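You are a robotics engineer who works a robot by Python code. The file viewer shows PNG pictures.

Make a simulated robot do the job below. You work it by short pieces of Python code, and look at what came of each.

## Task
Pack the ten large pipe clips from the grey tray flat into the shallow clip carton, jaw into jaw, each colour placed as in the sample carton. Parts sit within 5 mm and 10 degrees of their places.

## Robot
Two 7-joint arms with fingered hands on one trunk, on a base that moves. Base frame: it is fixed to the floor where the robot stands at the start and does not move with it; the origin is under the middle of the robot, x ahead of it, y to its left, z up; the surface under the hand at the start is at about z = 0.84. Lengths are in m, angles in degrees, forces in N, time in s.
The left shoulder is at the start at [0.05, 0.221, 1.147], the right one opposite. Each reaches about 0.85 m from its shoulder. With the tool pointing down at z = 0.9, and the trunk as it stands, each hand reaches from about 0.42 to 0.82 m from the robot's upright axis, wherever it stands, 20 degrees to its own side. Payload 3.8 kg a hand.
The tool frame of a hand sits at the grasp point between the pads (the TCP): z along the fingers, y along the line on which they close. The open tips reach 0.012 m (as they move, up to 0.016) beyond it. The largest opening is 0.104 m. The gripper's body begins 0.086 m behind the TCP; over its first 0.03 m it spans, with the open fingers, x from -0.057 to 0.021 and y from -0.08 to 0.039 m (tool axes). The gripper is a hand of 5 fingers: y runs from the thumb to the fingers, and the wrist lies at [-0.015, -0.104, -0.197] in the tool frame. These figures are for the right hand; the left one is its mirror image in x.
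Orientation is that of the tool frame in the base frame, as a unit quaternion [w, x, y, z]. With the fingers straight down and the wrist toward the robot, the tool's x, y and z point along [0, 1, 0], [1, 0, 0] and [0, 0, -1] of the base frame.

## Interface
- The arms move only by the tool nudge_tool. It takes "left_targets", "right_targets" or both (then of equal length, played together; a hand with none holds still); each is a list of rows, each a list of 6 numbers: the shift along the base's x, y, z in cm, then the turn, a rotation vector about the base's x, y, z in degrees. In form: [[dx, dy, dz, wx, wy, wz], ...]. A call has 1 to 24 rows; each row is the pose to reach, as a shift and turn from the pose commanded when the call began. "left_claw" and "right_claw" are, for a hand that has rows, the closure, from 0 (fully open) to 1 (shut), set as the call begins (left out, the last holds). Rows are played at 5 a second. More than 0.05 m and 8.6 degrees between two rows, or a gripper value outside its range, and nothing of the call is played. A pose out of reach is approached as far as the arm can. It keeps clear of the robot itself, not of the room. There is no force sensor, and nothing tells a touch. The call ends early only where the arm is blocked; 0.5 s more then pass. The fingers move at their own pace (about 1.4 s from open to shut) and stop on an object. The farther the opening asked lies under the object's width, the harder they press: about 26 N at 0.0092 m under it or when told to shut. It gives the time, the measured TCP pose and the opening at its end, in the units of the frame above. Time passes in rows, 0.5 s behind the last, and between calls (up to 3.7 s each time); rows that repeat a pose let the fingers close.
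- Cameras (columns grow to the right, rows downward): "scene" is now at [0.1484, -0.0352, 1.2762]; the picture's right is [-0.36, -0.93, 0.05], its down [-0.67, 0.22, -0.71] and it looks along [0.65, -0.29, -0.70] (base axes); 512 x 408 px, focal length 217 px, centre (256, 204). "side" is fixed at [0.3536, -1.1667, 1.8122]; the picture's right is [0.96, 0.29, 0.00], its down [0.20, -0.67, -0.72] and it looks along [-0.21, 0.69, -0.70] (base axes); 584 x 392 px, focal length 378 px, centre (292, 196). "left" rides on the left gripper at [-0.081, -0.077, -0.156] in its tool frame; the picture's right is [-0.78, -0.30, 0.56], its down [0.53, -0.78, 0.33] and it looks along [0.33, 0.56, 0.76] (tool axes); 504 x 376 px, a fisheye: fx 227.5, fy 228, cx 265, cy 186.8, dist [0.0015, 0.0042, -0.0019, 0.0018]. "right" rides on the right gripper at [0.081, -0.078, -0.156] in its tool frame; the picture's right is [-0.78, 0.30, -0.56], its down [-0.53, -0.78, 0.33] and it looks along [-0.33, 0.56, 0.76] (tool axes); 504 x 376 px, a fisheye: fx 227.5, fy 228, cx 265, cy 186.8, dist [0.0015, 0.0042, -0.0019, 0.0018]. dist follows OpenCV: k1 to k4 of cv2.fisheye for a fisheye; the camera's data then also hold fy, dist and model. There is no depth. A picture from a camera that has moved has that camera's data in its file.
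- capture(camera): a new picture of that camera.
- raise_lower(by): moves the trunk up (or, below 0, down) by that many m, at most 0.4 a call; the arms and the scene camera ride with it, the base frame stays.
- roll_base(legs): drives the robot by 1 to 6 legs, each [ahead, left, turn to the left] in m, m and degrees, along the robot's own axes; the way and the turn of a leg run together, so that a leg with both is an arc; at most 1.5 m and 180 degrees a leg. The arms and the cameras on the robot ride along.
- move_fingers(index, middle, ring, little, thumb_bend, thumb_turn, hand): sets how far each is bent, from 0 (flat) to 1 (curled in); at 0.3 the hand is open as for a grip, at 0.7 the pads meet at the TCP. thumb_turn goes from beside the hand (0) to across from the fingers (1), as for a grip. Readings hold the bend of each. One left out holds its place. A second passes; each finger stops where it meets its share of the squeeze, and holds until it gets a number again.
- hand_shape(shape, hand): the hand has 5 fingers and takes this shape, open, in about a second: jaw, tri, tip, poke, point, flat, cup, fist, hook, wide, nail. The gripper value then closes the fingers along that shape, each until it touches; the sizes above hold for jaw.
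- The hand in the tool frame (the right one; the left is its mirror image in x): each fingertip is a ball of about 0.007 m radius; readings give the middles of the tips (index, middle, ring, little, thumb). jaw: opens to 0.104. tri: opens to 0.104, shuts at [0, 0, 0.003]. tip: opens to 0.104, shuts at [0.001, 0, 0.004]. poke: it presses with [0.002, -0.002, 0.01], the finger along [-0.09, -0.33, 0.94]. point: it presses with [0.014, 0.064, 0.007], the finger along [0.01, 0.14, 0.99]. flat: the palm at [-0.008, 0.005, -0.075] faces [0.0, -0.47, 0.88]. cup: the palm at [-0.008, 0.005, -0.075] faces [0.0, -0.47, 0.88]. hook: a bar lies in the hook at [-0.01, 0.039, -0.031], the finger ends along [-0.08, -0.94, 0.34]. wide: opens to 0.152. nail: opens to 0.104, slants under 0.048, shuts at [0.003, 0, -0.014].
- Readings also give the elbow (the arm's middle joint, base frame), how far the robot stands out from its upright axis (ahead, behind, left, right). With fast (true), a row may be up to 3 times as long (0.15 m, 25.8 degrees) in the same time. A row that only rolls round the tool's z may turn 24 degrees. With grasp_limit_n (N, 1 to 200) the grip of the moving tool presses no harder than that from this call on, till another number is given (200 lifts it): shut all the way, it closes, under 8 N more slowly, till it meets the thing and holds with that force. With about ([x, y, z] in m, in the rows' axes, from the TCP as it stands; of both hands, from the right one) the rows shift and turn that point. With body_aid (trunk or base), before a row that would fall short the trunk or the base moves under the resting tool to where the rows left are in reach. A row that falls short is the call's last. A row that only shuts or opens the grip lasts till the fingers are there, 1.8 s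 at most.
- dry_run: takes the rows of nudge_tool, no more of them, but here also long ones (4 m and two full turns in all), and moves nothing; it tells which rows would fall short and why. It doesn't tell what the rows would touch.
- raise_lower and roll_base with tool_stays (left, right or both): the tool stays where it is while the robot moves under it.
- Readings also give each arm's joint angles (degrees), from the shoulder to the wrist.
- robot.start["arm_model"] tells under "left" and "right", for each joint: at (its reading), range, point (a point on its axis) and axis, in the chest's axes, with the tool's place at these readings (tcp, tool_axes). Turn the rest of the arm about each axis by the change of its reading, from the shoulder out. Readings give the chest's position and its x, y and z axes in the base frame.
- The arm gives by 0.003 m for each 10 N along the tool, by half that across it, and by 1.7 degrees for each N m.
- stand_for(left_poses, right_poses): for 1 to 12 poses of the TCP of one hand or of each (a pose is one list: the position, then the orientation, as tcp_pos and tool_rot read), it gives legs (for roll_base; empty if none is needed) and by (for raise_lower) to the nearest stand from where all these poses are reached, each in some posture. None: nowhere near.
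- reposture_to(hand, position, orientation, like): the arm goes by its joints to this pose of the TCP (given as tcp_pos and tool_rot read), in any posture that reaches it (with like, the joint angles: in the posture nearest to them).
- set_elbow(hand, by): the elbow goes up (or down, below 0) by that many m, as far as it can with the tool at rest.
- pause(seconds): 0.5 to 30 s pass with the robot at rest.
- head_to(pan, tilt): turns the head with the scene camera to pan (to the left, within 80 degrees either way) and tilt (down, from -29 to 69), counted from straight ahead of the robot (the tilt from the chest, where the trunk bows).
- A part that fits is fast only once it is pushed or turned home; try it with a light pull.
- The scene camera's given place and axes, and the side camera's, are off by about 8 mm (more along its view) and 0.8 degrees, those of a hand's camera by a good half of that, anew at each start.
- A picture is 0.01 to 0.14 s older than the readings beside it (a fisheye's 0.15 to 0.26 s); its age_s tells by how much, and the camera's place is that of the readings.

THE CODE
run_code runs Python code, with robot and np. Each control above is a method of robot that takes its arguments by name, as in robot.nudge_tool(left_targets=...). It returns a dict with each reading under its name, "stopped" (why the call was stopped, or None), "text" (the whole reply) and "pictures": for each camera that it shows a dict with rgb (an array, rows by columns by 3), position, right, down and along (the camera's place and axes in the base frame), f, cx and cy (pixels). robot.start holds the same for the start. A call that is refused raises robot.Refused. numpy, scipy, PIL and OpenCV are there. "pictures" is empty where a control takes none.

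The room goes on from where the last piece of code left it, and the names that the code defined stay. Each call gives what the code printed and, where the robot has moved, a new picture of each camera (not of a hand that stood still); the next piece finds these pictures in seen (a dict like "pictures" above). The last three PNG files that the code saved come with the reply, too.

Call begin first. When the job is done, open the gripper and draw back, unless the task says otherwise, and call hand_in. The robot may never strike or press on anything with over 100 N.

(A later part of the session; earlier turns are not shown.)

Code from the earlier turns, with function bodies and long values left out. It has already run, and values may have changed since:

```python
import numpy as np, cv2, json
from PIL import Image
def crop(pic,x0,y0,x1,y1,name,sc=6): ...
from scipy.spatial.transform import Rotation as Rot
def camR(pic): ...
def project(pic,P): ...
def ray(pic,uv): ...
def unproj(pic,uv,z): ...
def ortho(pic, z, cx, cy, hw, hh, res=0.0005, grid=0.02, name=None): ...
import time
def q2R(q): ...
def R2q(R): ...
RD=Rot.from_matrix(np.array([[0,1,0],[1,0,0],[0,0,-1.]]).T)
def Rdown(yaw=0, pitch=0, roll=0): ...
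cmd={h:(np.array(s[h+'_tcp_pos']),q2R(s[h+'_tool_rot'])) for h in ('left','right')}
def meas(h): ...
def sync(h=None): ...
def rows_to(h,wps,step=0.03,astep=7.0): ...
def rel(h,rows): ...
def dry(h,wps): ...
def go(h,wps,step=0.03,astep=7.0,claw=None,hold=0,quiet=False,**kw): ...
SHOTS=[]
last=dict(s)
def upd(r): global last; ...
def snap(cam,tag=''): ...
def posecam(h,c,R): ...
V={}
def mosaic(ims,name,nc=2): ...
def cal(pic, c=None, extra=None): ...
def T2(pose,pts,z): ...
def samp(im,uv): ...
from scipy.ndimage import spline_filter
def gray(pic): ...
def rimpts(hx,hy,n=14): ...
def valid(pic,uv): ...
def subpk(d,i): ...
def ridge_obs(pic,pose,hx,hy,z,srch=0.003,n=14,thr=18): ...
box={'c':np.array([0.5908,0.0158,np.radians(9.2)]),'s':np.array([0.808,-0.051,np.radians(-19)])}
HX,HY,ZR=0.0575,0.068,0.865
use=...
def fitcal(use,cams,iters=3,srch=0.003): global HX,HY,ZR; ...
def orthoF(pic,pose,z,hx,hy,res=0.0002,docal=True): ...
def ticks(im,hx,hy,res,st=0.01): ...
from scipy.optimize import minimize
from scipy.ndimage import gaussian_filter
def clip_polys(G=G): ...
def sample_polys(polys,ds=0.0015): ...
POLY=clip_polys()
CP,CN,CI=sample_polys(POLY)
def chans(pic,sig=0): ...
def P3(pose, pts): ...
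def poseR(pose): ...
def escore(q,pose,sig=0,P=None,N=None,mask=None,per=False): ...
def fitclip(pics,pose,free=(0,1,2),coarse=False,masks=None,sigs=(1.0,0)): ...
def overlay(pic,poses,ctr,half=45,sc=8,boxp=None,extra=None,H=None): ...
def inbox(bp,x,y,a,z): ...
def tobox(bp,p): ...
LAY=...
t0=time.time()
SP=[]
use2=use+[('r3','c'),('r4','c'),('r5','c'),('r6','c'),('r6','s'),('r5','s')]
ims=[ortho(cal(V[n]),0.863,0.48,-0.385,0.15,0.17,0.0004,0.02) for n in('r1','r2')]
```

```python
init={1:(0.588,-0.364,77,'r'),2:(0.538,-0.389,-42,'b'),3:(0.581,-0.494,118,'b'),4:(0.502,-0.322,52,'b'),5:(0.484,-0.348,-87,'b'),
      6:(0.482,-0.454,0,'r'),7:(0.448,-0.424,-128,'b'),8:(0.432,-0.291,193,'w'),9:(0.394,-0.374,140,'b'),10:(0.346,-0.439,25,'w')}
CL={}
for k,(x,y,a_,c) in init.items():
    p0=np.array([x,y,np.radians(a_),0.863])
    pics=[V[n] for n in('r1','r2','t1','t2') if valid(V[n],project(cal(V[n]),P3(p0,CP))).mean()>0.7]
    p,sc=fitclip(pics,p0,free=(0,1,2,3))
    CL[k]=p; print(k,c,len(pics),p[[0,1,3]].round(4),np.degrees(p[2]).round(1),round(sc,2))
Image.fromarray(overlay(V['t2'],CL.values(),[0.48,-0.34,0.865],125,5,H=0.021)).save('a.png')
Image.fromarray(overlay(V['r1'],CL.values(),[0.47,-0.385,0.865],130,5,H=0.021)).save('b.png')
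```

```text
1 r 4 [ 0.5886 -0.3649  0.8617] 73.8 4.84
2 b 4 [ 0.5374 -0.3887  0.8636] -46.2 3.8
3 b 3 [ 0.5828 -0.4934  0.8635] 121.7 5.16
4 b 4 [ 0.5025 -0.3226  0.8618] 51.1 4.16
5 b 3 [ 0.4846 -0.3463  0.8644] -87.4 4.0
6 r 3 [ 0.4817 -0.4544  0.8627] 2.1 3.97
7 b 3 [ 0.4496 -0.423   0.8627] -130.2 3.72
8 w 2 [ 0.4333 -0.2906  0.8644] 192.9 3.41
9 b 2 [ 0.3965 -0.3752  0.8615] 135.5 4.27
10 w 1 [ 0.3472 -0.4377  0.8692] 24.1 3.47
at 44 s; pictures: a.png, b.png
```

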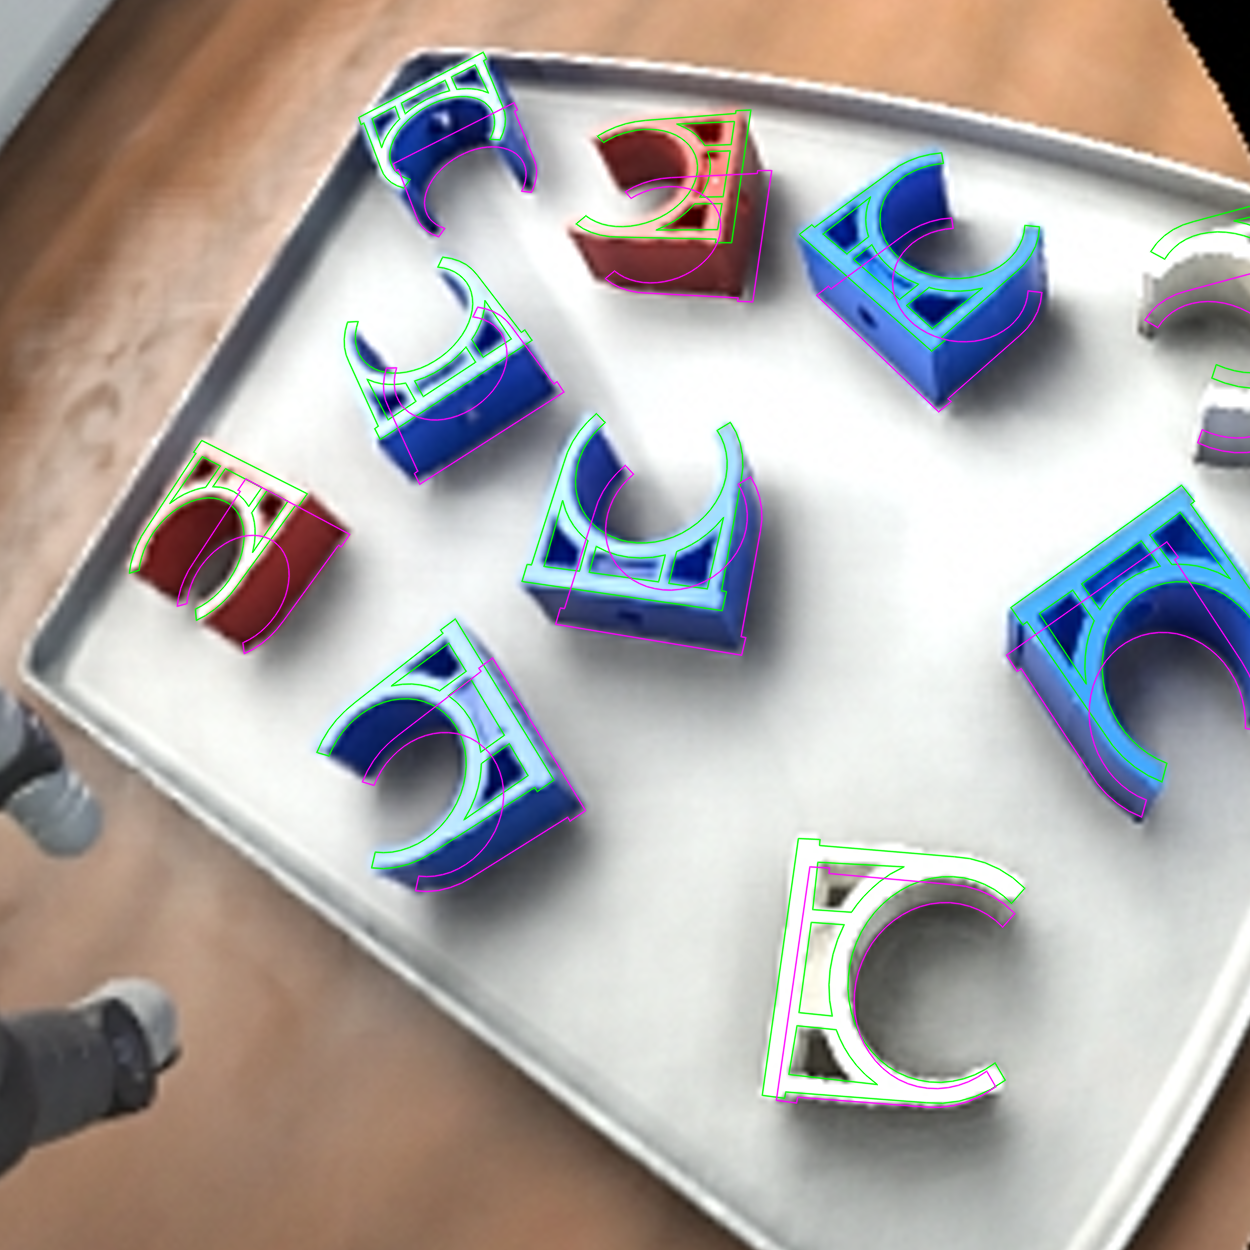

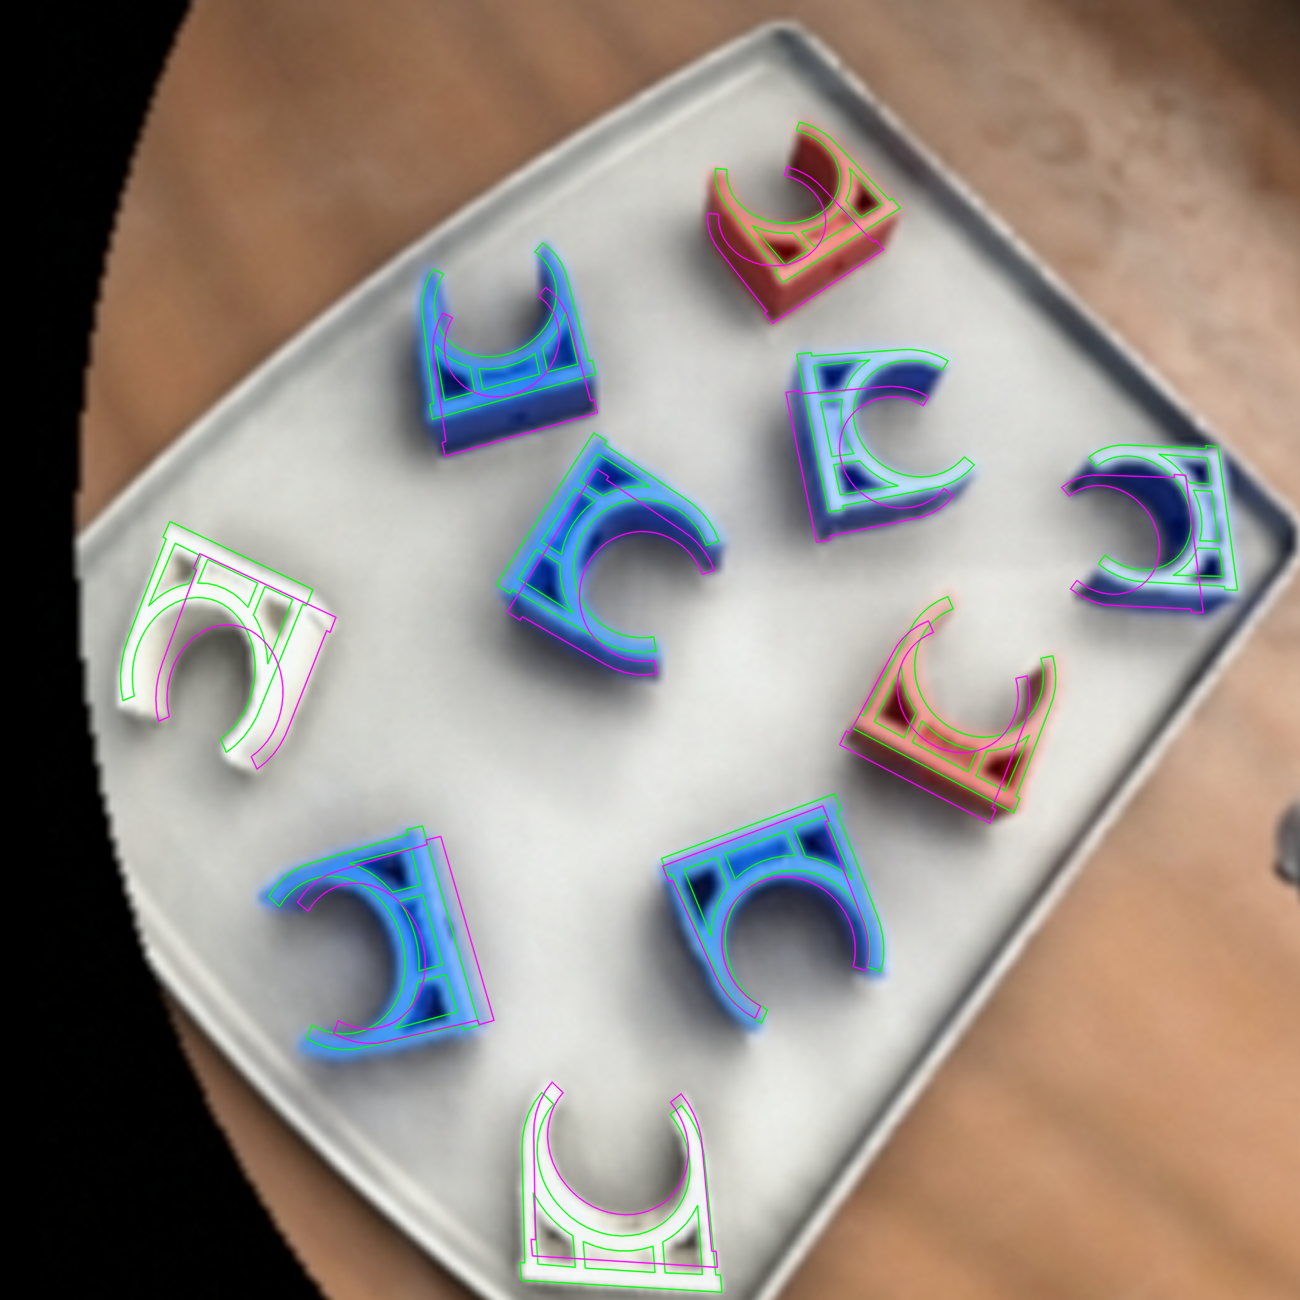

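```python
r=upd(robot.set_elbow(hand='right',by=0.12)); print(r['text'][:200],last['right_elbow'],last['right_joint angles'])
def gpose(p,mode,depth=0.004,pitch=0,du=0.0056):
    # mode 'f': index in the jaw ; 't': thumb in the jaw
    yaw=np.degrees(p[2])+(0 if mode=='f' else 180); yaw=(yaw+180)%360-180
    w=P3(p,[du,0]); w[2]=p[3]-depth+0.0035
    return w,yaw
for k in CL:
    CL[k][3]=0.863
    for m in 'ft':
        w,yaw=gpose(CL[k],m)
        if abs(yaw)>140: continue
        t=dry('right',[((0.52,-0.35,0.97),Rdown(0)),(w+[0,0,0.06],Rdown(yaw)),(w,None)])
        print(k,m,round(yaw),t[:t.find('\n')][:220])
```

```text
clock: 45.5
left_tcp_pos: [0.5817, 0.2989, 1.019]
left_tool_rot: [0.031, 0.707, 0.705, 0.032]
left_grip_width: 0.0247
left_shape: tip
left_bend: [0.59, 0.93, 0.95, 0.96, 0.6, 1.0]
left_fingertips: [[- [0.3296, -0.3029, 1.1117] [89.8, 22.1, -79.5, 96.2, 39.4, -99.0, 73.0]
1 f 74 every row is in reach
1 t -106 every row is in reach
2 f -46 every row is in reach
2 t 134 right hand would fall short: row 11 (row 11: joint 6 at its end (1 is at the shoulder); short by 0.021 m and 0.0 degrees; the last pose is in reach with the trunk moved by -0.15 m; with body_aid the robot looks for a pla
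3 f 122 right hand would fall short: row 8, 9, 10 (row 8: the arm is stretched; short by 0.013 m and 9.0 degrees; no clear posture reaches the last pose from here; it does with the base 0.1 m ahead and 0.0 to the left and the tr
3 t -58 every row is in reach
4 f 51 every row is in reach
4 t -129 every row is in reach
5 f -87 every row is in reach
5 t 93 every row is in reach
6 f 2 every row is in reach
7 f -130 every row is in reach
7 t 50 every row is in reach
8 t 13 every row is in reach
9 f 135 every row is in reach
9 t -45 every row is in reach
10 f 24 every row is in reach
at 45 s; pictures: scene, side
```

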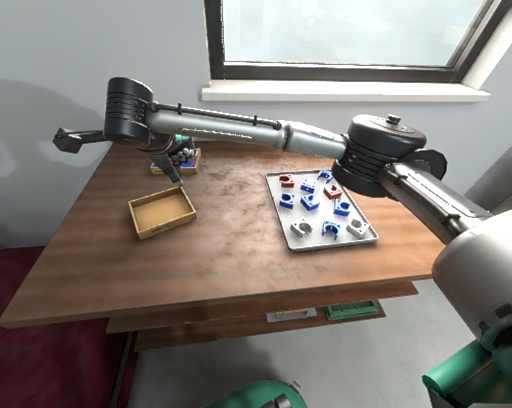

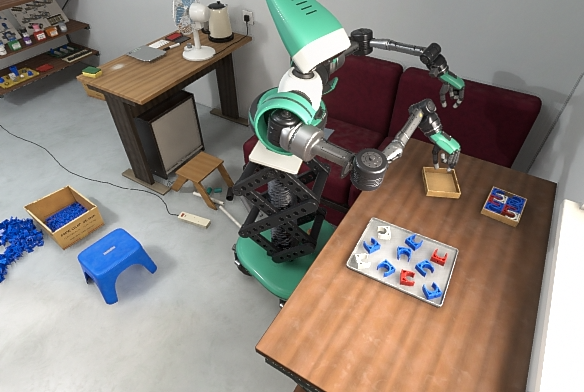

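```python
go('right',[((0.55,-0.06,0.96),Rdown(0))],hold=1)
R=Rdown(-90,35,0); c=np.array([0.52,0.16,1.05]); p=posecam('left',c,R); print(p,dry('left',[(p,R)]))
for cl in (0.8,0.85,0.9,1.0,0.8):
    go('right',[(cmd['right'][0],None)],claw=cl,hold=3,quiet=True)
    print(cl,last['right_grip_width'],last['right_fingertips'][0],last['right_fingertips'][4],last['right_bend'])
```

```text
right at [ 0.5504 -0.0596  0.9606] err mm [0.4 0.4 0.6] deg [ 0.08 -0.41 -0.16] grip 0.022 J [84.2, 34.8, -72.9, 106.1, 46.9, -86.9, 66.3]
[0.601      0.00744737 0.96637767] every row is in reach
left fingertips at the last pose, as now bent (base frame): [[0.601, -0.011, 0.975], [0.61, 0.038, 1.003], [0.626, 0.045, 1.009], [0.637, 0.05, 1.013], [0.601, 0.023, 0.952]]
0.8 0.0192 [0.0009, 0.0176, 0.0038] [-0.0002, -0.0178, 0.0039] [0.61, 0.93, 0.95, 0.97, 0.63, 1.0]
0.85 0.0136 [0.0008, 0.0141, 0.0046] [0.0001, -0.0152, 0.0029] [0.64, 0.93, 0.96, 0.97, 0.64, 1.0]
0.9 0.0103 [0.0014, 0.0117, 0.0037] [-0.0003, -0.0133, 0.0029] [0.65, 0.93, 0.95, 0.96, 0.66, 1.0]
1.0 0.0002 [0.0015, 0.0026, 0.0044] [-0.0046, -0.0033, 0.0021] [0.71, 0.98, 1.0, 1.0, 0.7, 1.0]
0.8 0.0228 [-0.0002, 0.0169, 0.0037] [0.0001, -0.0192, 0.0035] [0.62, 0.93, 0.95, 0.96, 0.61, 1.0]
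at 53 s; pictures: scene, right, side
```

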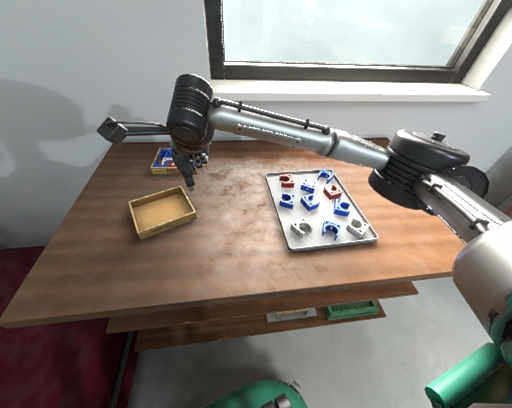

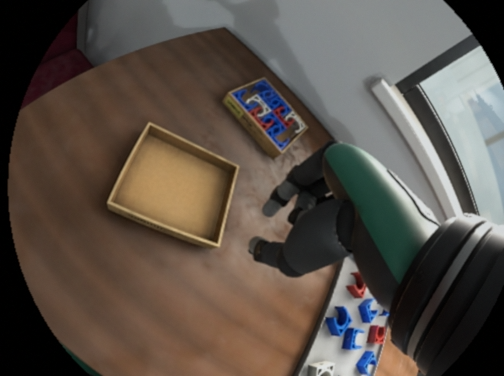

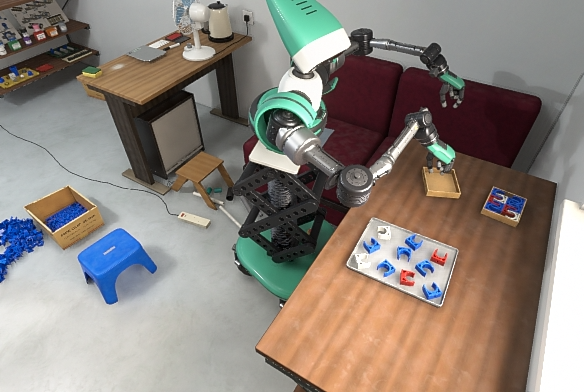

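```python
go('right',[(cmd['right'][0],None)],claw=0.89,hold=3,quiet=True)
R=Rdown(-90,40,0); c=np.array([0.54,0.19,1.02]); p=posecam('left',c,R); print(p)
go('left',[(p+[0,0.08,0.03],R),(p,R)],hold=2,claw=0.9)
a=snap('left')
def viewplane(pic,org,ex,ey,hx,hy,res):
    jj,ii=np.meshgrid(np.arange(int(2*hx/res)),np.arange(int(2*hy/res)))
    P=np.array(org)+(jj*res-hx)[...,None]*np.array(ex)+(hy-ii*res)[...,None]*np.array(ey)
    uv=project(cal(pic),P).astype(np.float32)
    return cv2.remap(pic['rgb'],uv[...,0],uv[...,1],cv2.INTER_CUBIC)
pr,Rr=meas('right')
im=viewplane(a,pr,[-1,0,0],[0,0,1],0.06,0.06,0.000125)
im=(255*(im/255.)**0.6).astype(np.uint8)
for t in (0,4):
    tp=last['right_fingertips'][t]; cv2.circle(im,(int((0.06-tp[1])/0.000125),int((0.06+tp[2])/0.000125)),56,(255,0,0),1)
Image.fromarray(ticks(im,0.06,0.06,0.000125)).save('a.png')
```

```text
[0.621      0.03073971 0.94999171]
left at [0.6193 0.0293 0.9505] err mm [-1.7 -1.4  0.5] deg [ 0.23  0.07 -0.15] grip 0.0108 J [75.2, 22.4, -59.0, 45.1, 136.3, -73.4, -86.4]
at 59 s; pictures: scene, right, left, side, a.png
```

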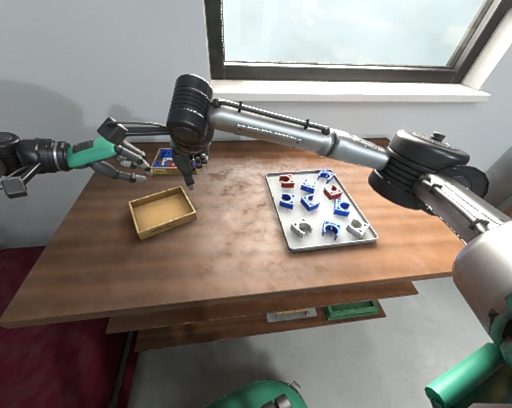

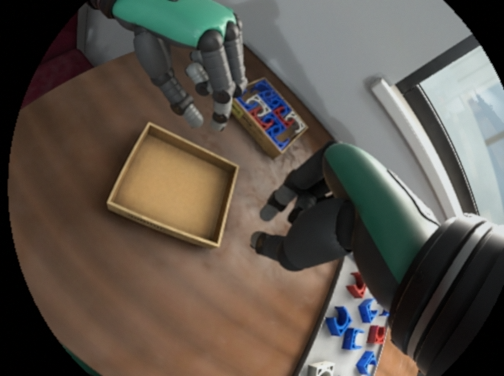

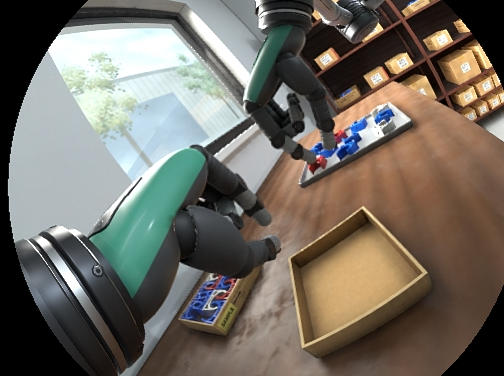

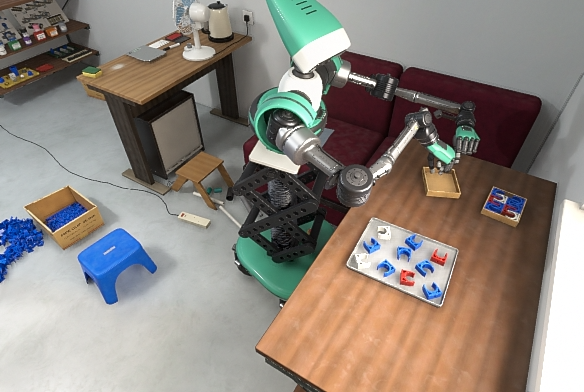

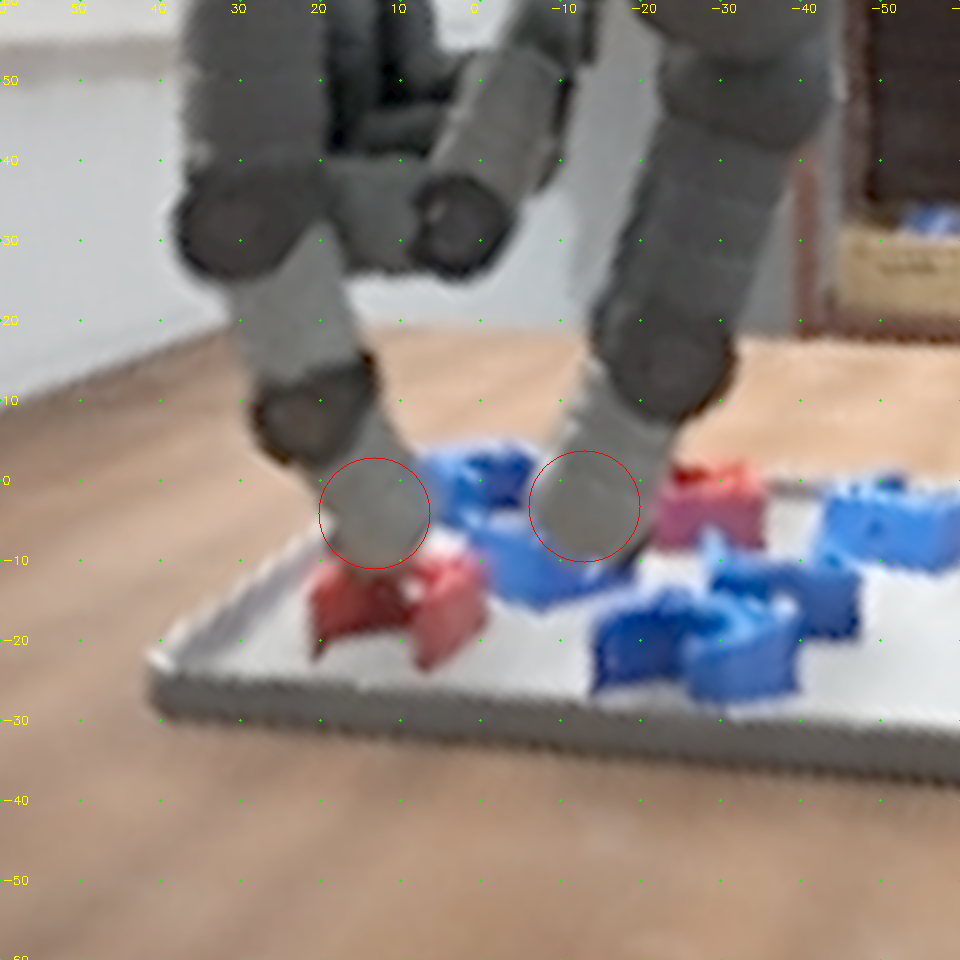

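```python
HC=0.0205
MK=np.zeros((300,300),np.uint8); cv2.fillPoly(MK,[np.round((POLY[0]+[0.01,0.03])/0.0002).astype(np.int32)],1)
MK=cv2.erode(MK,np.ones((3,3),np.uint8))
def occ_clip(camp,W,pose):
    R=poseR(pose).as_matrix(); o=np.array([pose[0],pose[1],pose[3]])
    L=(W-o)@R; c=(np.array(camp)-o)@R; d=c-L; d/=np.linalg.norm(d,axis=1,keepdims=True)
    t=np.arange(0.0008,0.07,0.0008); S=L[:,None]+d[:,None]*t[None,:,None]
    iu=np.clip(np.round((S[...,0]+0.01)/0.0002).astype(int),0,299); iv=np.clip(np.round((S[...,1]+0.03)/0.0002).astype(int),0,299)
    return ((MK[iv,iu]>0)&(S[...,2]<-0.0003)&(S[...,2]>-HC)).any(1)
def hand_balls(pic,h):
    p=pic[h+'_p']; R=q2R(pic[h+'_q']); ti,tt=pic[h+'_tips'][0],pic[h+'_tips'][4]; B=[]
    sx=1 if h=='right' else -1
    ch=[[(ti,0.008),(ti+[0,0.008,-0.012],0.009),(np.array([sx*0.003,0.03+0.3*(ti[1]-0.013),-0.032]),0.011),(np.array([sx*0.008,0.028,-0.075]),0.013)],
        [(tt,0.0085),(tt+[0,-0.01,-0.019],0.0105),(np.array([0,-0.033+0.4*(tt[1]+0.013),-0.048]),0.014),(np.array([-sx*0.005,-0.035,-0.085]),0.02)],
        [(np.array([-sx*0.01,0.0,-0.033]),0.01),(np.array([-sx*0.012,0.022,-0.033]),0.01),(np.array([-sx*0.045,0.01,-0.045]),0.012)]]
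    for c in ch:
        for (a,ra),(b_,rb) in zip(c[:-1],c[1:]):
            for f in np.linspace(0,1,7): B.append(np.r_[p+R.apply(a+(b_-a)*f),ra+(rb-ra)*f])
    return np.array(B)
def occ_hand(q,W):
    B=np.vstack([hand_balls(q,h) for h in('left','right')]); c=np.array(q['position'])
    d=W-c; L=np.linalg.norm(d,axis=1); d=d/L[:,None]; v=B[:,:3]-c
    t=d@v.T; dist2=(v**2).sum(1)[None]-t**2
    return ((dist2<B[:,3]**2)&(t-np.sqrt(np.maximum(B[:,3]**2-dist2,0))<L[:,None])).any(1)
def occ_box(q,W,bp):
    c=np.array(q['position']); low=W[:,2]<ZR
    X=W+(c-W)*((ZR-W[:,2])/(c[2]-W[:,2]))[:,None]
    def ins(X):
        d=X[:,:2]-bp[:2]; cs,sn=np.cos(bp[2]),np.sin(bp[2])
        return np.abs(cs*d[:,0]+sn*d[:,1])-HX,np.abs(-sn*d[:,0]+cs*d[:,1])-HY
    a,b_=ins(X); a0,b0=ins(W)
    return low&(a0<0.002)&(b0<0.002)&((a>-0.002)|(b_>-0.002))
OUT=CI==0
CPB=np.vstack([np.c_[CP,np.zeros(len(CP))],np.c_[CP[OUT],np.full(OUT.sum(),-HC)]]); CNB=np.vstack([CN,CN[OUT]])
WB=np.r_[np.ones(len(CP)),np.full(OUT.sum(),0.7)]
def fit2(pics,pose,free=(0,1,2),others=(),bottom=True,coarse=0,sigs=(1.0,0),bp=None,docal=True,prior=None):
    pose=np.array(pose,float); qs=[]
    for p in pics:
        for sg in set(sigs)|{1.0}: chans(p,sg)
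        qs.append(cal(p) if docal else p)
    P,N,Wt=(CPB,CNB,WB) if bottom else (CPB[:len(CP)],CN,WB[:len(CP)])
    fr=list(free); scl=np.array([1e-3,1e-3,0.04,1e-3,0.05,0.05])[fr]
    def shift(p0,x):
        p=p0.copy(); c0=P3(p0,[0.017,0]); p[fr]+=x*scl
        d=c0+np.array([p[0]-p0[0],p[1]-p0[1],p[3]-p0[3]])-P3(p,[0.017,0]); p[[0,1,3]]+=d; return p
    def mk(p):
        W=P3(p,P); ms=[]
        for q in qs:
            m=valid(q,project(q,W))&~occ_hand(q,W)
            for o in [p]+list(others): m&=~occ_clip(q['position'],W,o)
            if bp is not None: m&=~occ_box(q,W,bp)
            ms.append(m)
        return ms
    def tot(p,sg,ms):
        v=0
        for q,m in zip(qs,ms):
            if m.sum()>3: v+=(escore(q,p,sg,P[m],N[m],per=True)[0]*Wt[m]).sum()
        return v/max(1,sum(Wt[m].sum() for m in ms))
    if coarse:
        best=(-1,None); ms=mk(pose); g=np.arange(-coarse,coarse+0.1,1.0)
        for dx in g:
            for dy in g:
                for da in(-2,-1,0,1,2):
                    x=np.zeros(len(fr)); x[:3]=dx,dy,da; p=shift(pose,x); v=tot(p,1.0,ms)
                    if v>best[0]: best=(v,p)
        pose=best[1]
    for sg in sigs:
        ms=mk(pose); n=len(fr)
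        so=minimize(lambda x:-tot(shift(pose,x),sg,ms),np.zeros(n),method='Nelder-Mead',options=dict(initial_simplex=np.vstack([np.zeros(n),np.eye(n)*0.5]),xatol=0.02,fatol=1e-4,maxfev=900))
        pose=shift(pose,so.x)
    return pose,-so.fun
def pp(p): return '(%.1f %.1f z%.1f) %.1f deg'%(p[0]*1e3,p[1]*1e3,p[3]*1e3,np.degrees(p[2]))+(' tilt %.1f %.1f'%tuple(np.degrees(p[4:])) if len(p)>4 else '')
def yawof(R):
    y=R.apply([0,1,0]); return np.degrees(np.arctan2(y[1],y[0]))
def ywps(h,p,yaw,n=None):
    # waypoints that turn by the yaw angle without wrapping
    p0,R0=cmd[h]; y0=yawof(R0); n=n or max(1,int(abs(yaw-y0)//45)+1)
    return [(p0+(np.array(p)-p0)*i/n,Rdown(y0+(yaw-y0)*i/n)) for i in range(1,n+1)]
def servo(h,p,R,step=0.01,hold=2,quiet=False,**kw):
    pm,Rm=meas(h); pc,Rc=cmd[h]
    return go(h,[(pc+np.array(p)-pm,R*Rm.inv()*Rc)],step=step,hold=hold,quiet=quiet,**kw)
go('left',[((0.60,0.20,1.0),Rdown(-70,20))])
w,yaw=gpose(CL[7],'t',0.003)
go('right',ywps('right',w+[0,0,0.08],yaw),claw=0.8)
go('right',[(w+[0,0,0.03],Rdown(yaw))],step=0.015,hold=3)
a=snap('right')
p,sc=fit2([a],CL[7],others=[CL[k] for k in CL if k!=7],coarse=2); print(pp(CL[7]),pp(p),sc,last['right_elbow'])
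Image.fromarray(overlay(a,[p],P3(p,[0.017,0]),50,8,H=HC)).save('a.png')
```

```text
left at [0.6005 0.2003 1.0012] err mm [0.5 0.3 1.2] deg [ 0.04 -0.2   0.03] grip 0.0108 J [81.6, 53.5, -64.4, 75.9, 123.6, -64.1, -58.2]
right at [ 0.449  -0.4289  0.9431] err mm [ 3.  -1.6 -0.4] deg [ 0.28 -0.23 -0.29] grip 0.0181 J [68.5, 94.1, -63.2, 98.0, 120.8, -62.1, -53.4]
right at [ 0.4467 -0.4282  0.8923] err mm [ 0.7 -0.9 -1.2] deg [ 0.32 -0.12 -0.29] grip 0.0181 J [64.5, 93.2, -66.9, 97.5, 121.7, -55.5, -57.4]
(449.6 -423.0 z863.0) -130.2 deg (470.0 -441.1 z863.0) -159.9 deg 1.699534453012481 [0.0651, -0.515, 1.1507]
at 66 s; pictures: scene, right, left, side, a.png
```

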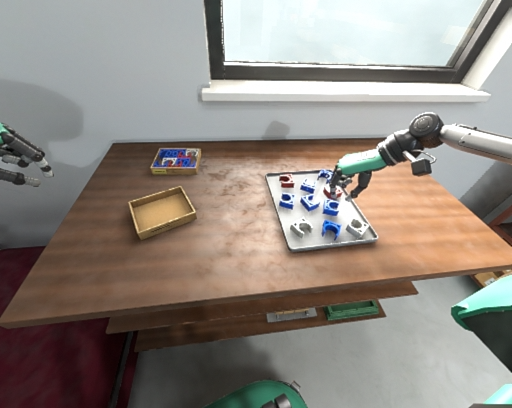

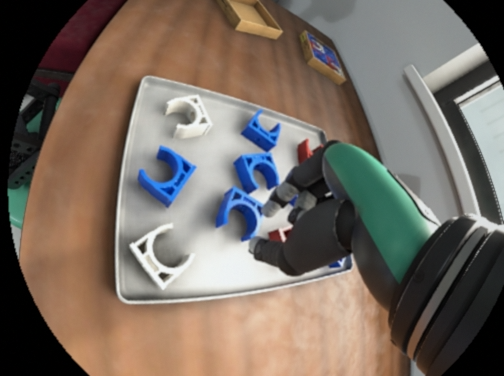

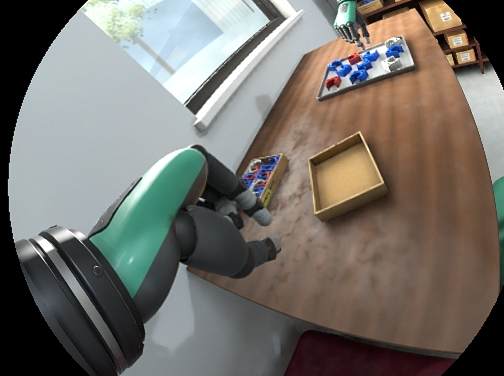

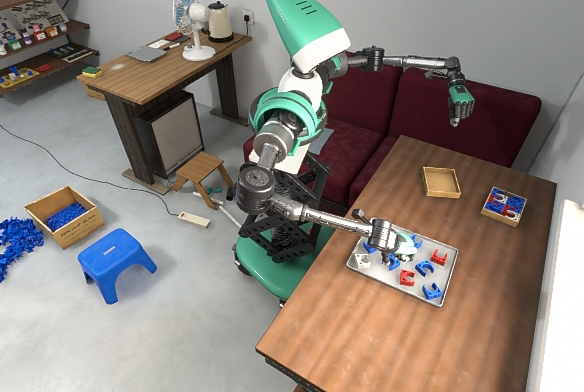

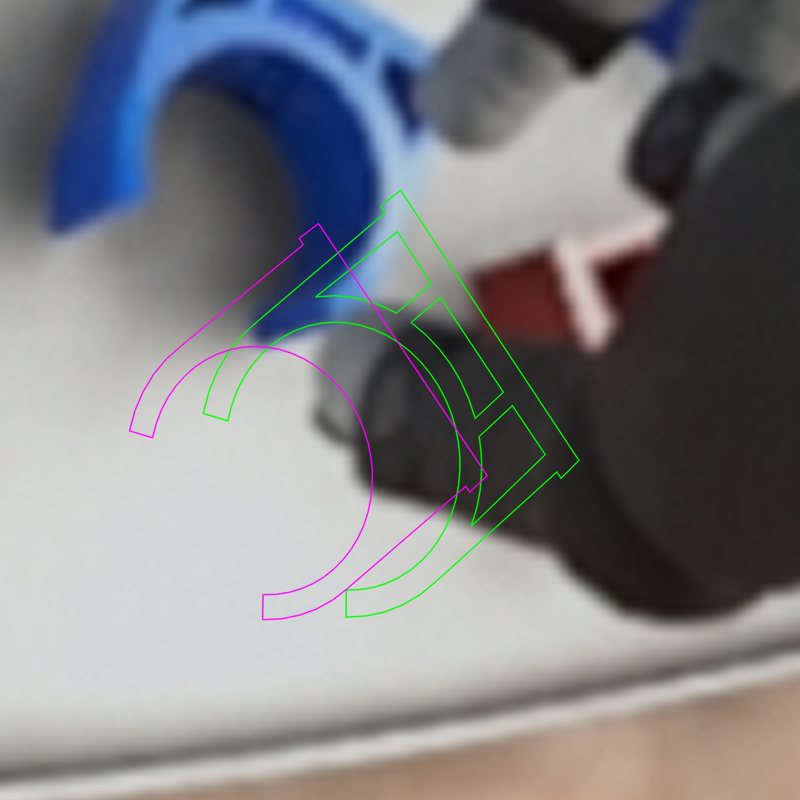

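```python
q=cal(a); W=P3(CL[7],CPB)
print(valid(q,project(q,W)).mean(),occ_hand(q,W).mean(),occ_clip(q['position'],W,CL[7]).mean(),[occ_clip(q['position'],W,CL[k]).mean() for k in CL])
print(escore(q,CL[7],1.0),escore(q,CL[7],0),escore(q,CL[7],0,CPB,CNB))
Image.fromarray(overlay(a,list(CL.values()),P3(CL[7],[0.017,0]),110,5,H=HC)).save('a.png')
```

```text
1.0 0.22096317280453256 0.2096317280453258 [np.float64(0.0), np.float64(0.0), np.float64(0.0), np.float64(0.0), np.float64(0.0), np.float64(0.0), np.float64(0.2096317280453258), np.float64(0.0), np.float64(0.0), np.float64(0.0)]
1.5798424603566352 1.1798899464269703 0.9991237358944717
at 66 s; pictures: a.png
```

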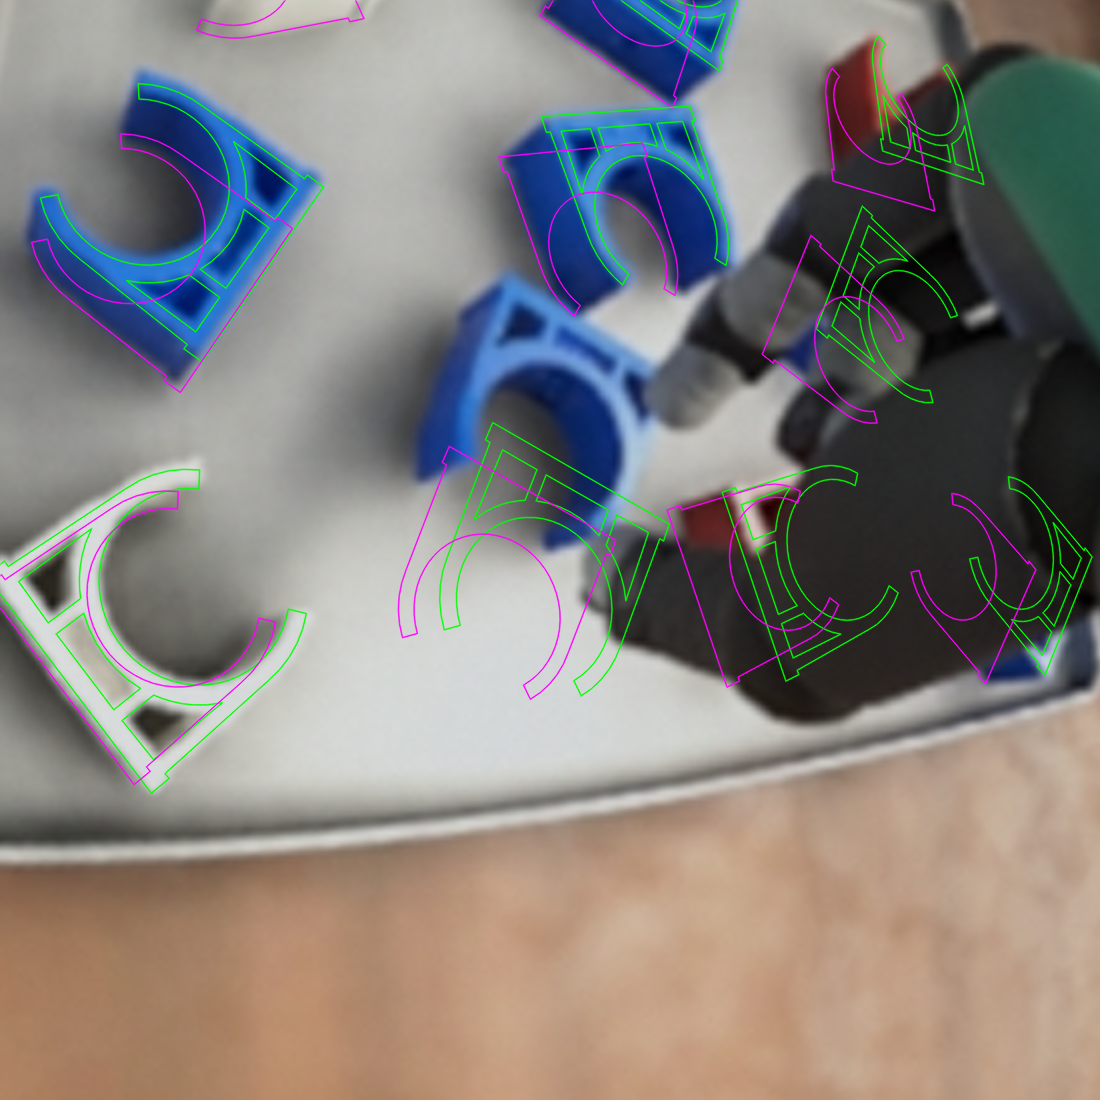

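```python
w0=unproj(q,project(q,P3(CL[7],[0.017,0]))+np.array([(579-580)/5,(330-478)/5]),0.863)
p0=CL[7].copy(); p0[:2]+=w0[:2]-P3(CL[7],[0.017,0])[:2]
p,sc=fit2([a],p0,others=[CL[k] for k in CL if k!=7],coarse=4); print(pp(CL[7]),pp(p),sc)
for k in (4,5,8,9,10):
    pk,sk=fit2([a],CL[k],others=[CL[j] for j in CL if j not in(k,7)]+[p],coarse=2); print(k,pp(CL[k]),pp(pk),round(sk,2))
    CL[k]=pk
CL[7]=p
Image.fromarray(overlay(a,list(CL.values()),P3(CL[7],[0.017,0]),110,5,H=HC)).save('a.png')
sc2=snap('scene')
mosaic([cv2.resize(x['rgb'][150:260,250:390],None,fx=5,fy=5,interpolation=cv2.INTER_CUBIC) for x in (SHOTS[2],sc2)],'b.png')
```

```text
(449.6 -423.0 z863.0) -130.2 deg (462.0 -394.3 z863.0) -129.4 deg 3.940671674905984
4 (502.5 -322.6 z863.0) 51.1 deg (502.3 -322.2 z863.0) 50.4 deg 4.2
5 (484.6 -346.3 z863.0) -87.4 deg (485.7 -346.5 z863.0) -86.9 deg 3.99
8 (433.3 -290.6 z863.0) 192.9 deg (433.9 -289.7 z863.0) 192.4 deg 2.54
9 (396.5 -375.2 z863.0) 135.5 deg (396.3 -373.6 z863.0) 135.7 deg 3.91
10 (347.2 -437.7 z863.0) 24.1 deg (347.5 -437.1 z863.0) 23.8 deg 3.91
at 66 s; pictures: a.png, b.png
```

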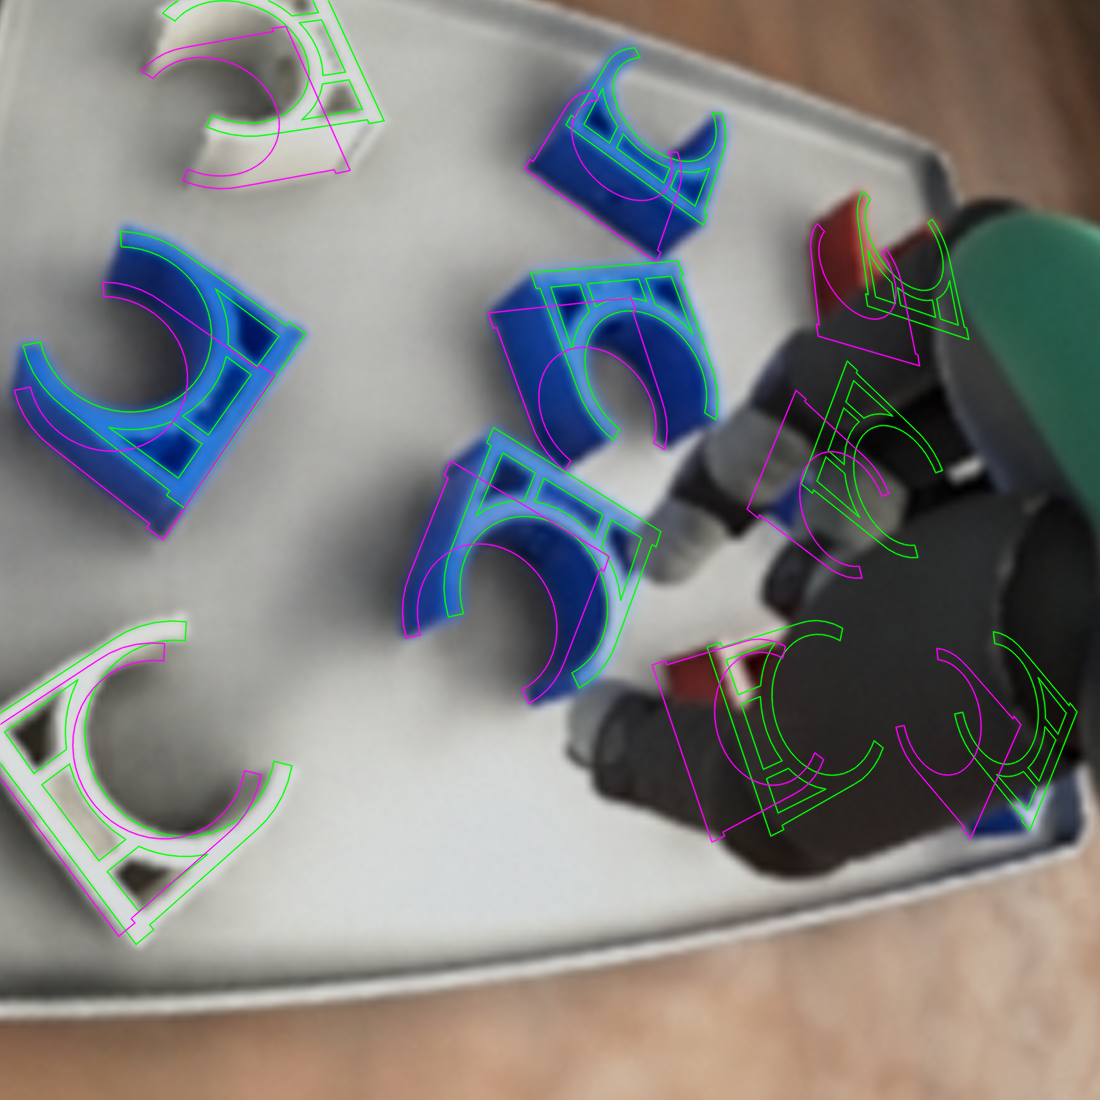

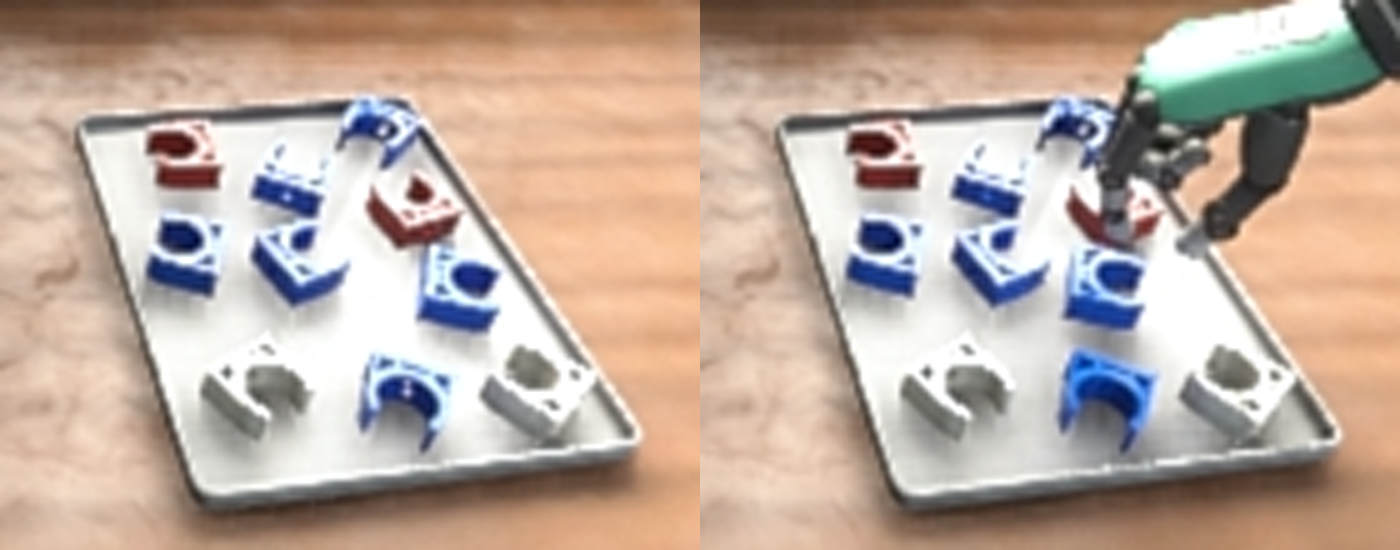

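```python
def clearance(k,mode,half=0.0175):
    out=[]
    for u in (0.0056-half,0.0056-half-0.004,0.0056+half):
        w=P3(CL[k],[u,0])[:2]; best=1
        for j in CL:
            if j!=k: best=min(best,np.linalg.norm(P3(CL[j],CP[OUT])[:,:2]-w,axis=1).min()-0.007)
        out.append(round(best*1000,1))
    return out
print({k:clearance(k,'f') for k in CL})
ZT=0.863
def oth(k): return [CL[j] for j in CL if j!=k]
def look(k,coarse=2):
    a=snap('right'); p,sc=fit2([a],CL[k],others=oth(k),coarse=coarse)
    d=np.linalg.norm(P3(p,[0.017,0])-P3(CL[k],[0.017,0]))
    print(' look',k,pp(p),'score %.2f moved %.1f mm'%(sc,d*1000))
    ok=sc>2.3 and d<0.005
    if ok: CL[k]=p
    return ok,a,p
def approach(k,mode,depth=0.003,yaw=None):
    w,yw=gpose(CL[k],mode,depth)
    p0=cmd['right'][0]
    if p0[2]<0.92: go('right',[([p0[0],p0[1],0.925],None)],step=0.02,quiet=True)
    go('right',ywps('right',w+[0,0,0.065],yw),claw=0.8,quiet=True)
    go('right',[(w+[0,0,0.025],Rdown(yw))],step=0.015,hold=2)
    ok,a,p=look(k)
    if ok:
        w,yw=gpose(CL[k],mode,depth)
        servo('right',w+[0,0,0.016],Rdown(yw),quiet=True)
        ok,a,p=look(k,1)
    if ok:
        w,yw=gpose(CL[k],mode,depth)
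        servo('right',w,Rdown(yw),step=0.006)
        ok,a,p=look(k,1)
        w,yw=gpose(CL[k],mode,depth); pm,Rm=meas('right')
        print(' off in tool mm',(Rm.inv().apply(w-pm)*1000).round(1),'yaw',round(yw-yawof(Rm),1))
    Image.fromarray(overlay(a,[p],P3(CL[k],[0.017,0]),50,8,H=HC)).save('a.png')
    return ok
approach(4,'f')
```

```text
{1: [np.float64(16.8), np.float64(13.4), np.float64(45.5)], 2: [np.float64(16.3), np.float64(13.2), np.float64(39.4)], 3: [np.float64(69.3), np.float64(72.8), np.float64(42.3)], 4: [np.float64(7.6), np.float64(4.7), np.float64(35.5)], 5: [np.float64(13.6), np.float64(10.6), np.float64(28.0)], 6: [np.float64(20.6), np.float64(18.8), np.float64(39.8)], 7: [np.float64(-5.1), np.float64(-5.7), np.float64(29.3)], 8: [np.float64(39.2), np.float64(36.2), np.float64(43.0)], 9: [np.float64(25.8), np.float64(21.8), np.float64(41.6)], 10: [np.float64(62.8), np.float64(66.4), np.float64(34.6)]}
right at [ 0.506  -0.3184  0.8879] err mm [ 0.1 -0.5 -0.6] deg [ 0.07 -0.15 -0.25] grip 0.0181 J [70.7, 77.5, -68.9, 99.8, 104.5, -53.6, -36.4]
 look 4 (502.7 -322.4 z863.0) 51.1 deg score 3.87 moved 0.2 mm
 look 4 (503.0 -322.4 z863.0) 51.5 deg score 3.86 moved 0.3 mm
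right at [ 0.5053 -0.3171  0.8644] err mm [-0.6 -0.2  0.2] deg [-0.11  0.04 -0.17] grip 0.0181 J [68.6, 76.0, -69.6, 98.1, 104.4, -52.2, -39.4]
 look 4 (504.5 -322.5 z863.0) 52.1 deg score 3.77 moved 1.3 mm
 off in tool mm [-2.7  0.9  0.9] yaw 0.5
at 71 s; pictures: scene, right, side, a.png
```

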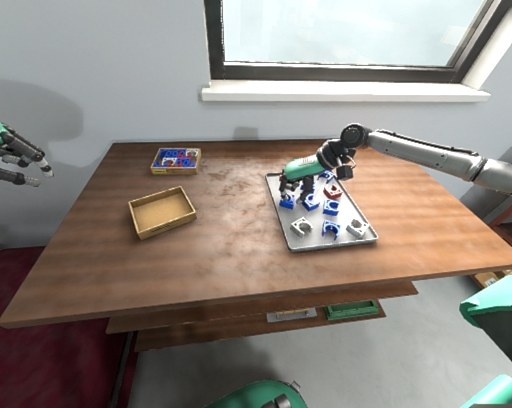

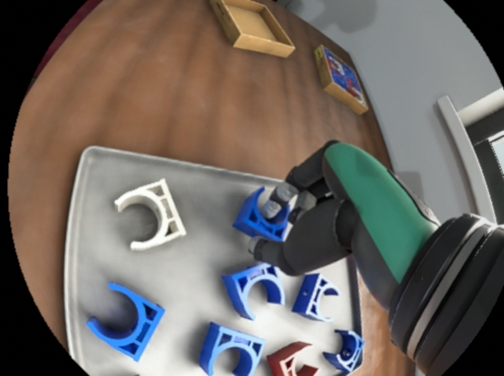

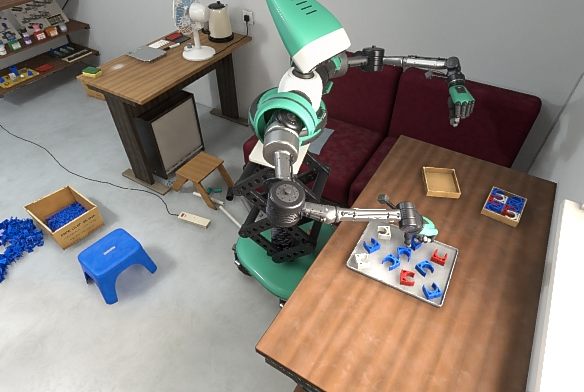

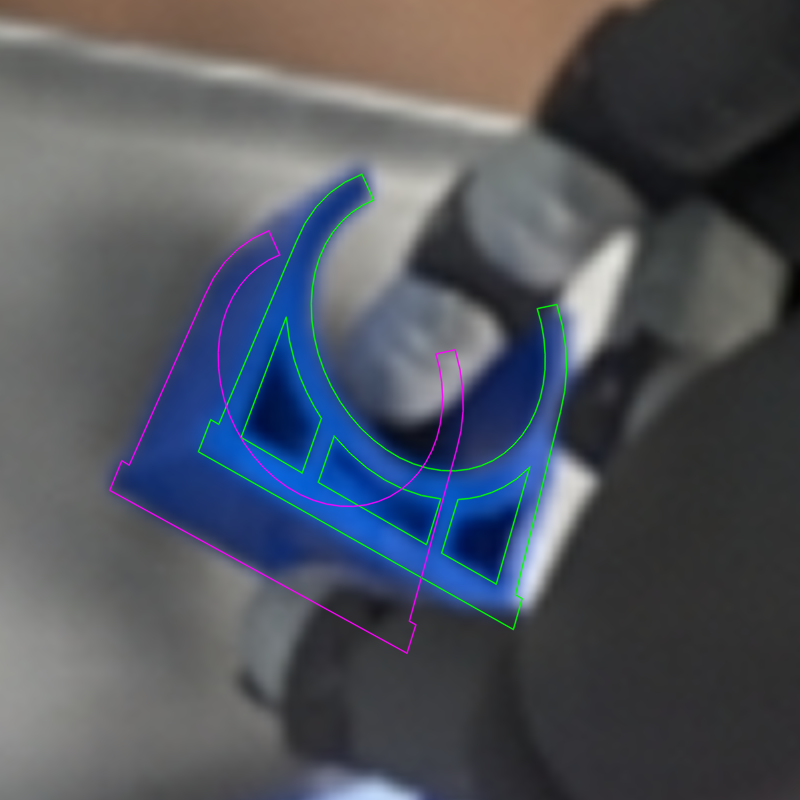

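```python
def centre(k,mode,depth=0.003,n=2):
    for i in range(n):
        w,yw=gpose(CL[k],mode,depth); pm,Rm=meas('right'); e=Rm.inv().apply(w-pm)*1000
        if abs(e[0])<0.9 and abs(e[1])<1.2 and abs(e[2])<1.0: break
        servo('right',pm+0.8*(w-pm),Rdown(yw),step=0.005,quiet=True)
        ok,a,p=look(k,0)
    w,yw=gpose(CL[k],mode,depth); pm,Rm=meas('right')
    print(' off in tool mm',(Rm.inv().apply(w-pm)*1000).round(1),'yaw',round(yw-yawof(Rm),1))
def toTool(pic,p):
    # clip pose -> (position, Rotation) in the tool frame of that picture's readings
    Rt=q2R(pic['right_q']); return Rt.inv().apply(np.array([p[0],p[1],p[3]])-pic['right_p']),Rt.inv()*poseR(p)
def fromTool(pt,Rt,ih):
    o=pt+Rt.apply(ih[0]); R=Rt*ih[1]; x=R.apply([1,0,0]); yaw=np.arctan2(x[1],x[0])
    for i in range(3):
        rv=(Rot.from_rotvec([0,0,-yaw])*R).as_rotvec(); yaw+=rv[2]
    rv=(Rot.from_rotvec([0,0,-yaw])*R).as_rotvec()
    return np.array([o[0],o[1],yaw,o[2],rv[0],rv[1]])
def pih(ih):
    return 'in hand '+pp(fromTool(np.zeros(3),RD,ih))
centre(4,'f')
go('right',[(cmd['right'][0],None)],claw=1.0,hold=5,grasp_limit_n=6)
print(last['right_fingertips'][0],last['right_fingertips'][4])
ok,a,p=look(4,1); IH=toTool(a,p); print(pih(IH))
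go('right',[(cmd['right'][0]+[0,0,0.032],None)],step=0.008,hold=2)
b=snap('right'); p2,sc=fit2([b],fromTool(*meas('right'),IH),free=(0,1,2,4,5)); print(pp(p2),sc,pih(toTool(b,p2)))
mosaic([overlay(a,[p],P3(p,[0.017,0]),45,8,H=HC),overlay(b,[p2],P3(p2,[0.017,0]),45,8,H=HC)],'a.png')
```

```text
look 4 (504.0 -323.0 z863.0) 51.7 deg score 3.77 moved 0.7 mm
 off in tool mm [ 0.2 -1.2 -0.7] yaw -0.5
right at [ 0.5087 -0.3177  0.8624] err mm [ 0.7 -0.1 -1.1] deg [ 0.04  0.11 -0.07] grip 0.0037 J [68.4, 75.6, -69.4, 97.0, 105.5, -52.3, -40.9]
[0.0015, 0.01, 0.005] [0.0002, -0.0106, 0.0033]
 look 4 (506.0 -320.4 z863.0) 55.3 deg score 3.37 moved 3.4 mm
in hand (-3.8 0.5 z0.6) 3.1 deg tilt -0.1 0.1
right at [ 0.5096 -0.319   0.894 ] err mm [ 1.6 -1.4 -1.5] deg [ 0.04  0.11 -0.07] grip 0.0037 J [70.6, 76.4, -67.2, 98.1, 105.7, -56.2, -38.9]
(506.8 -321.6 z894.8) 56.4 deg tilt -1.5 0.7 3.8260339374769363 in hand (-3.8 0.7 z0.8) 4.2 deg tilt -1.7 0.8
at 75 s; pictures: scene, right, side, a.png
```

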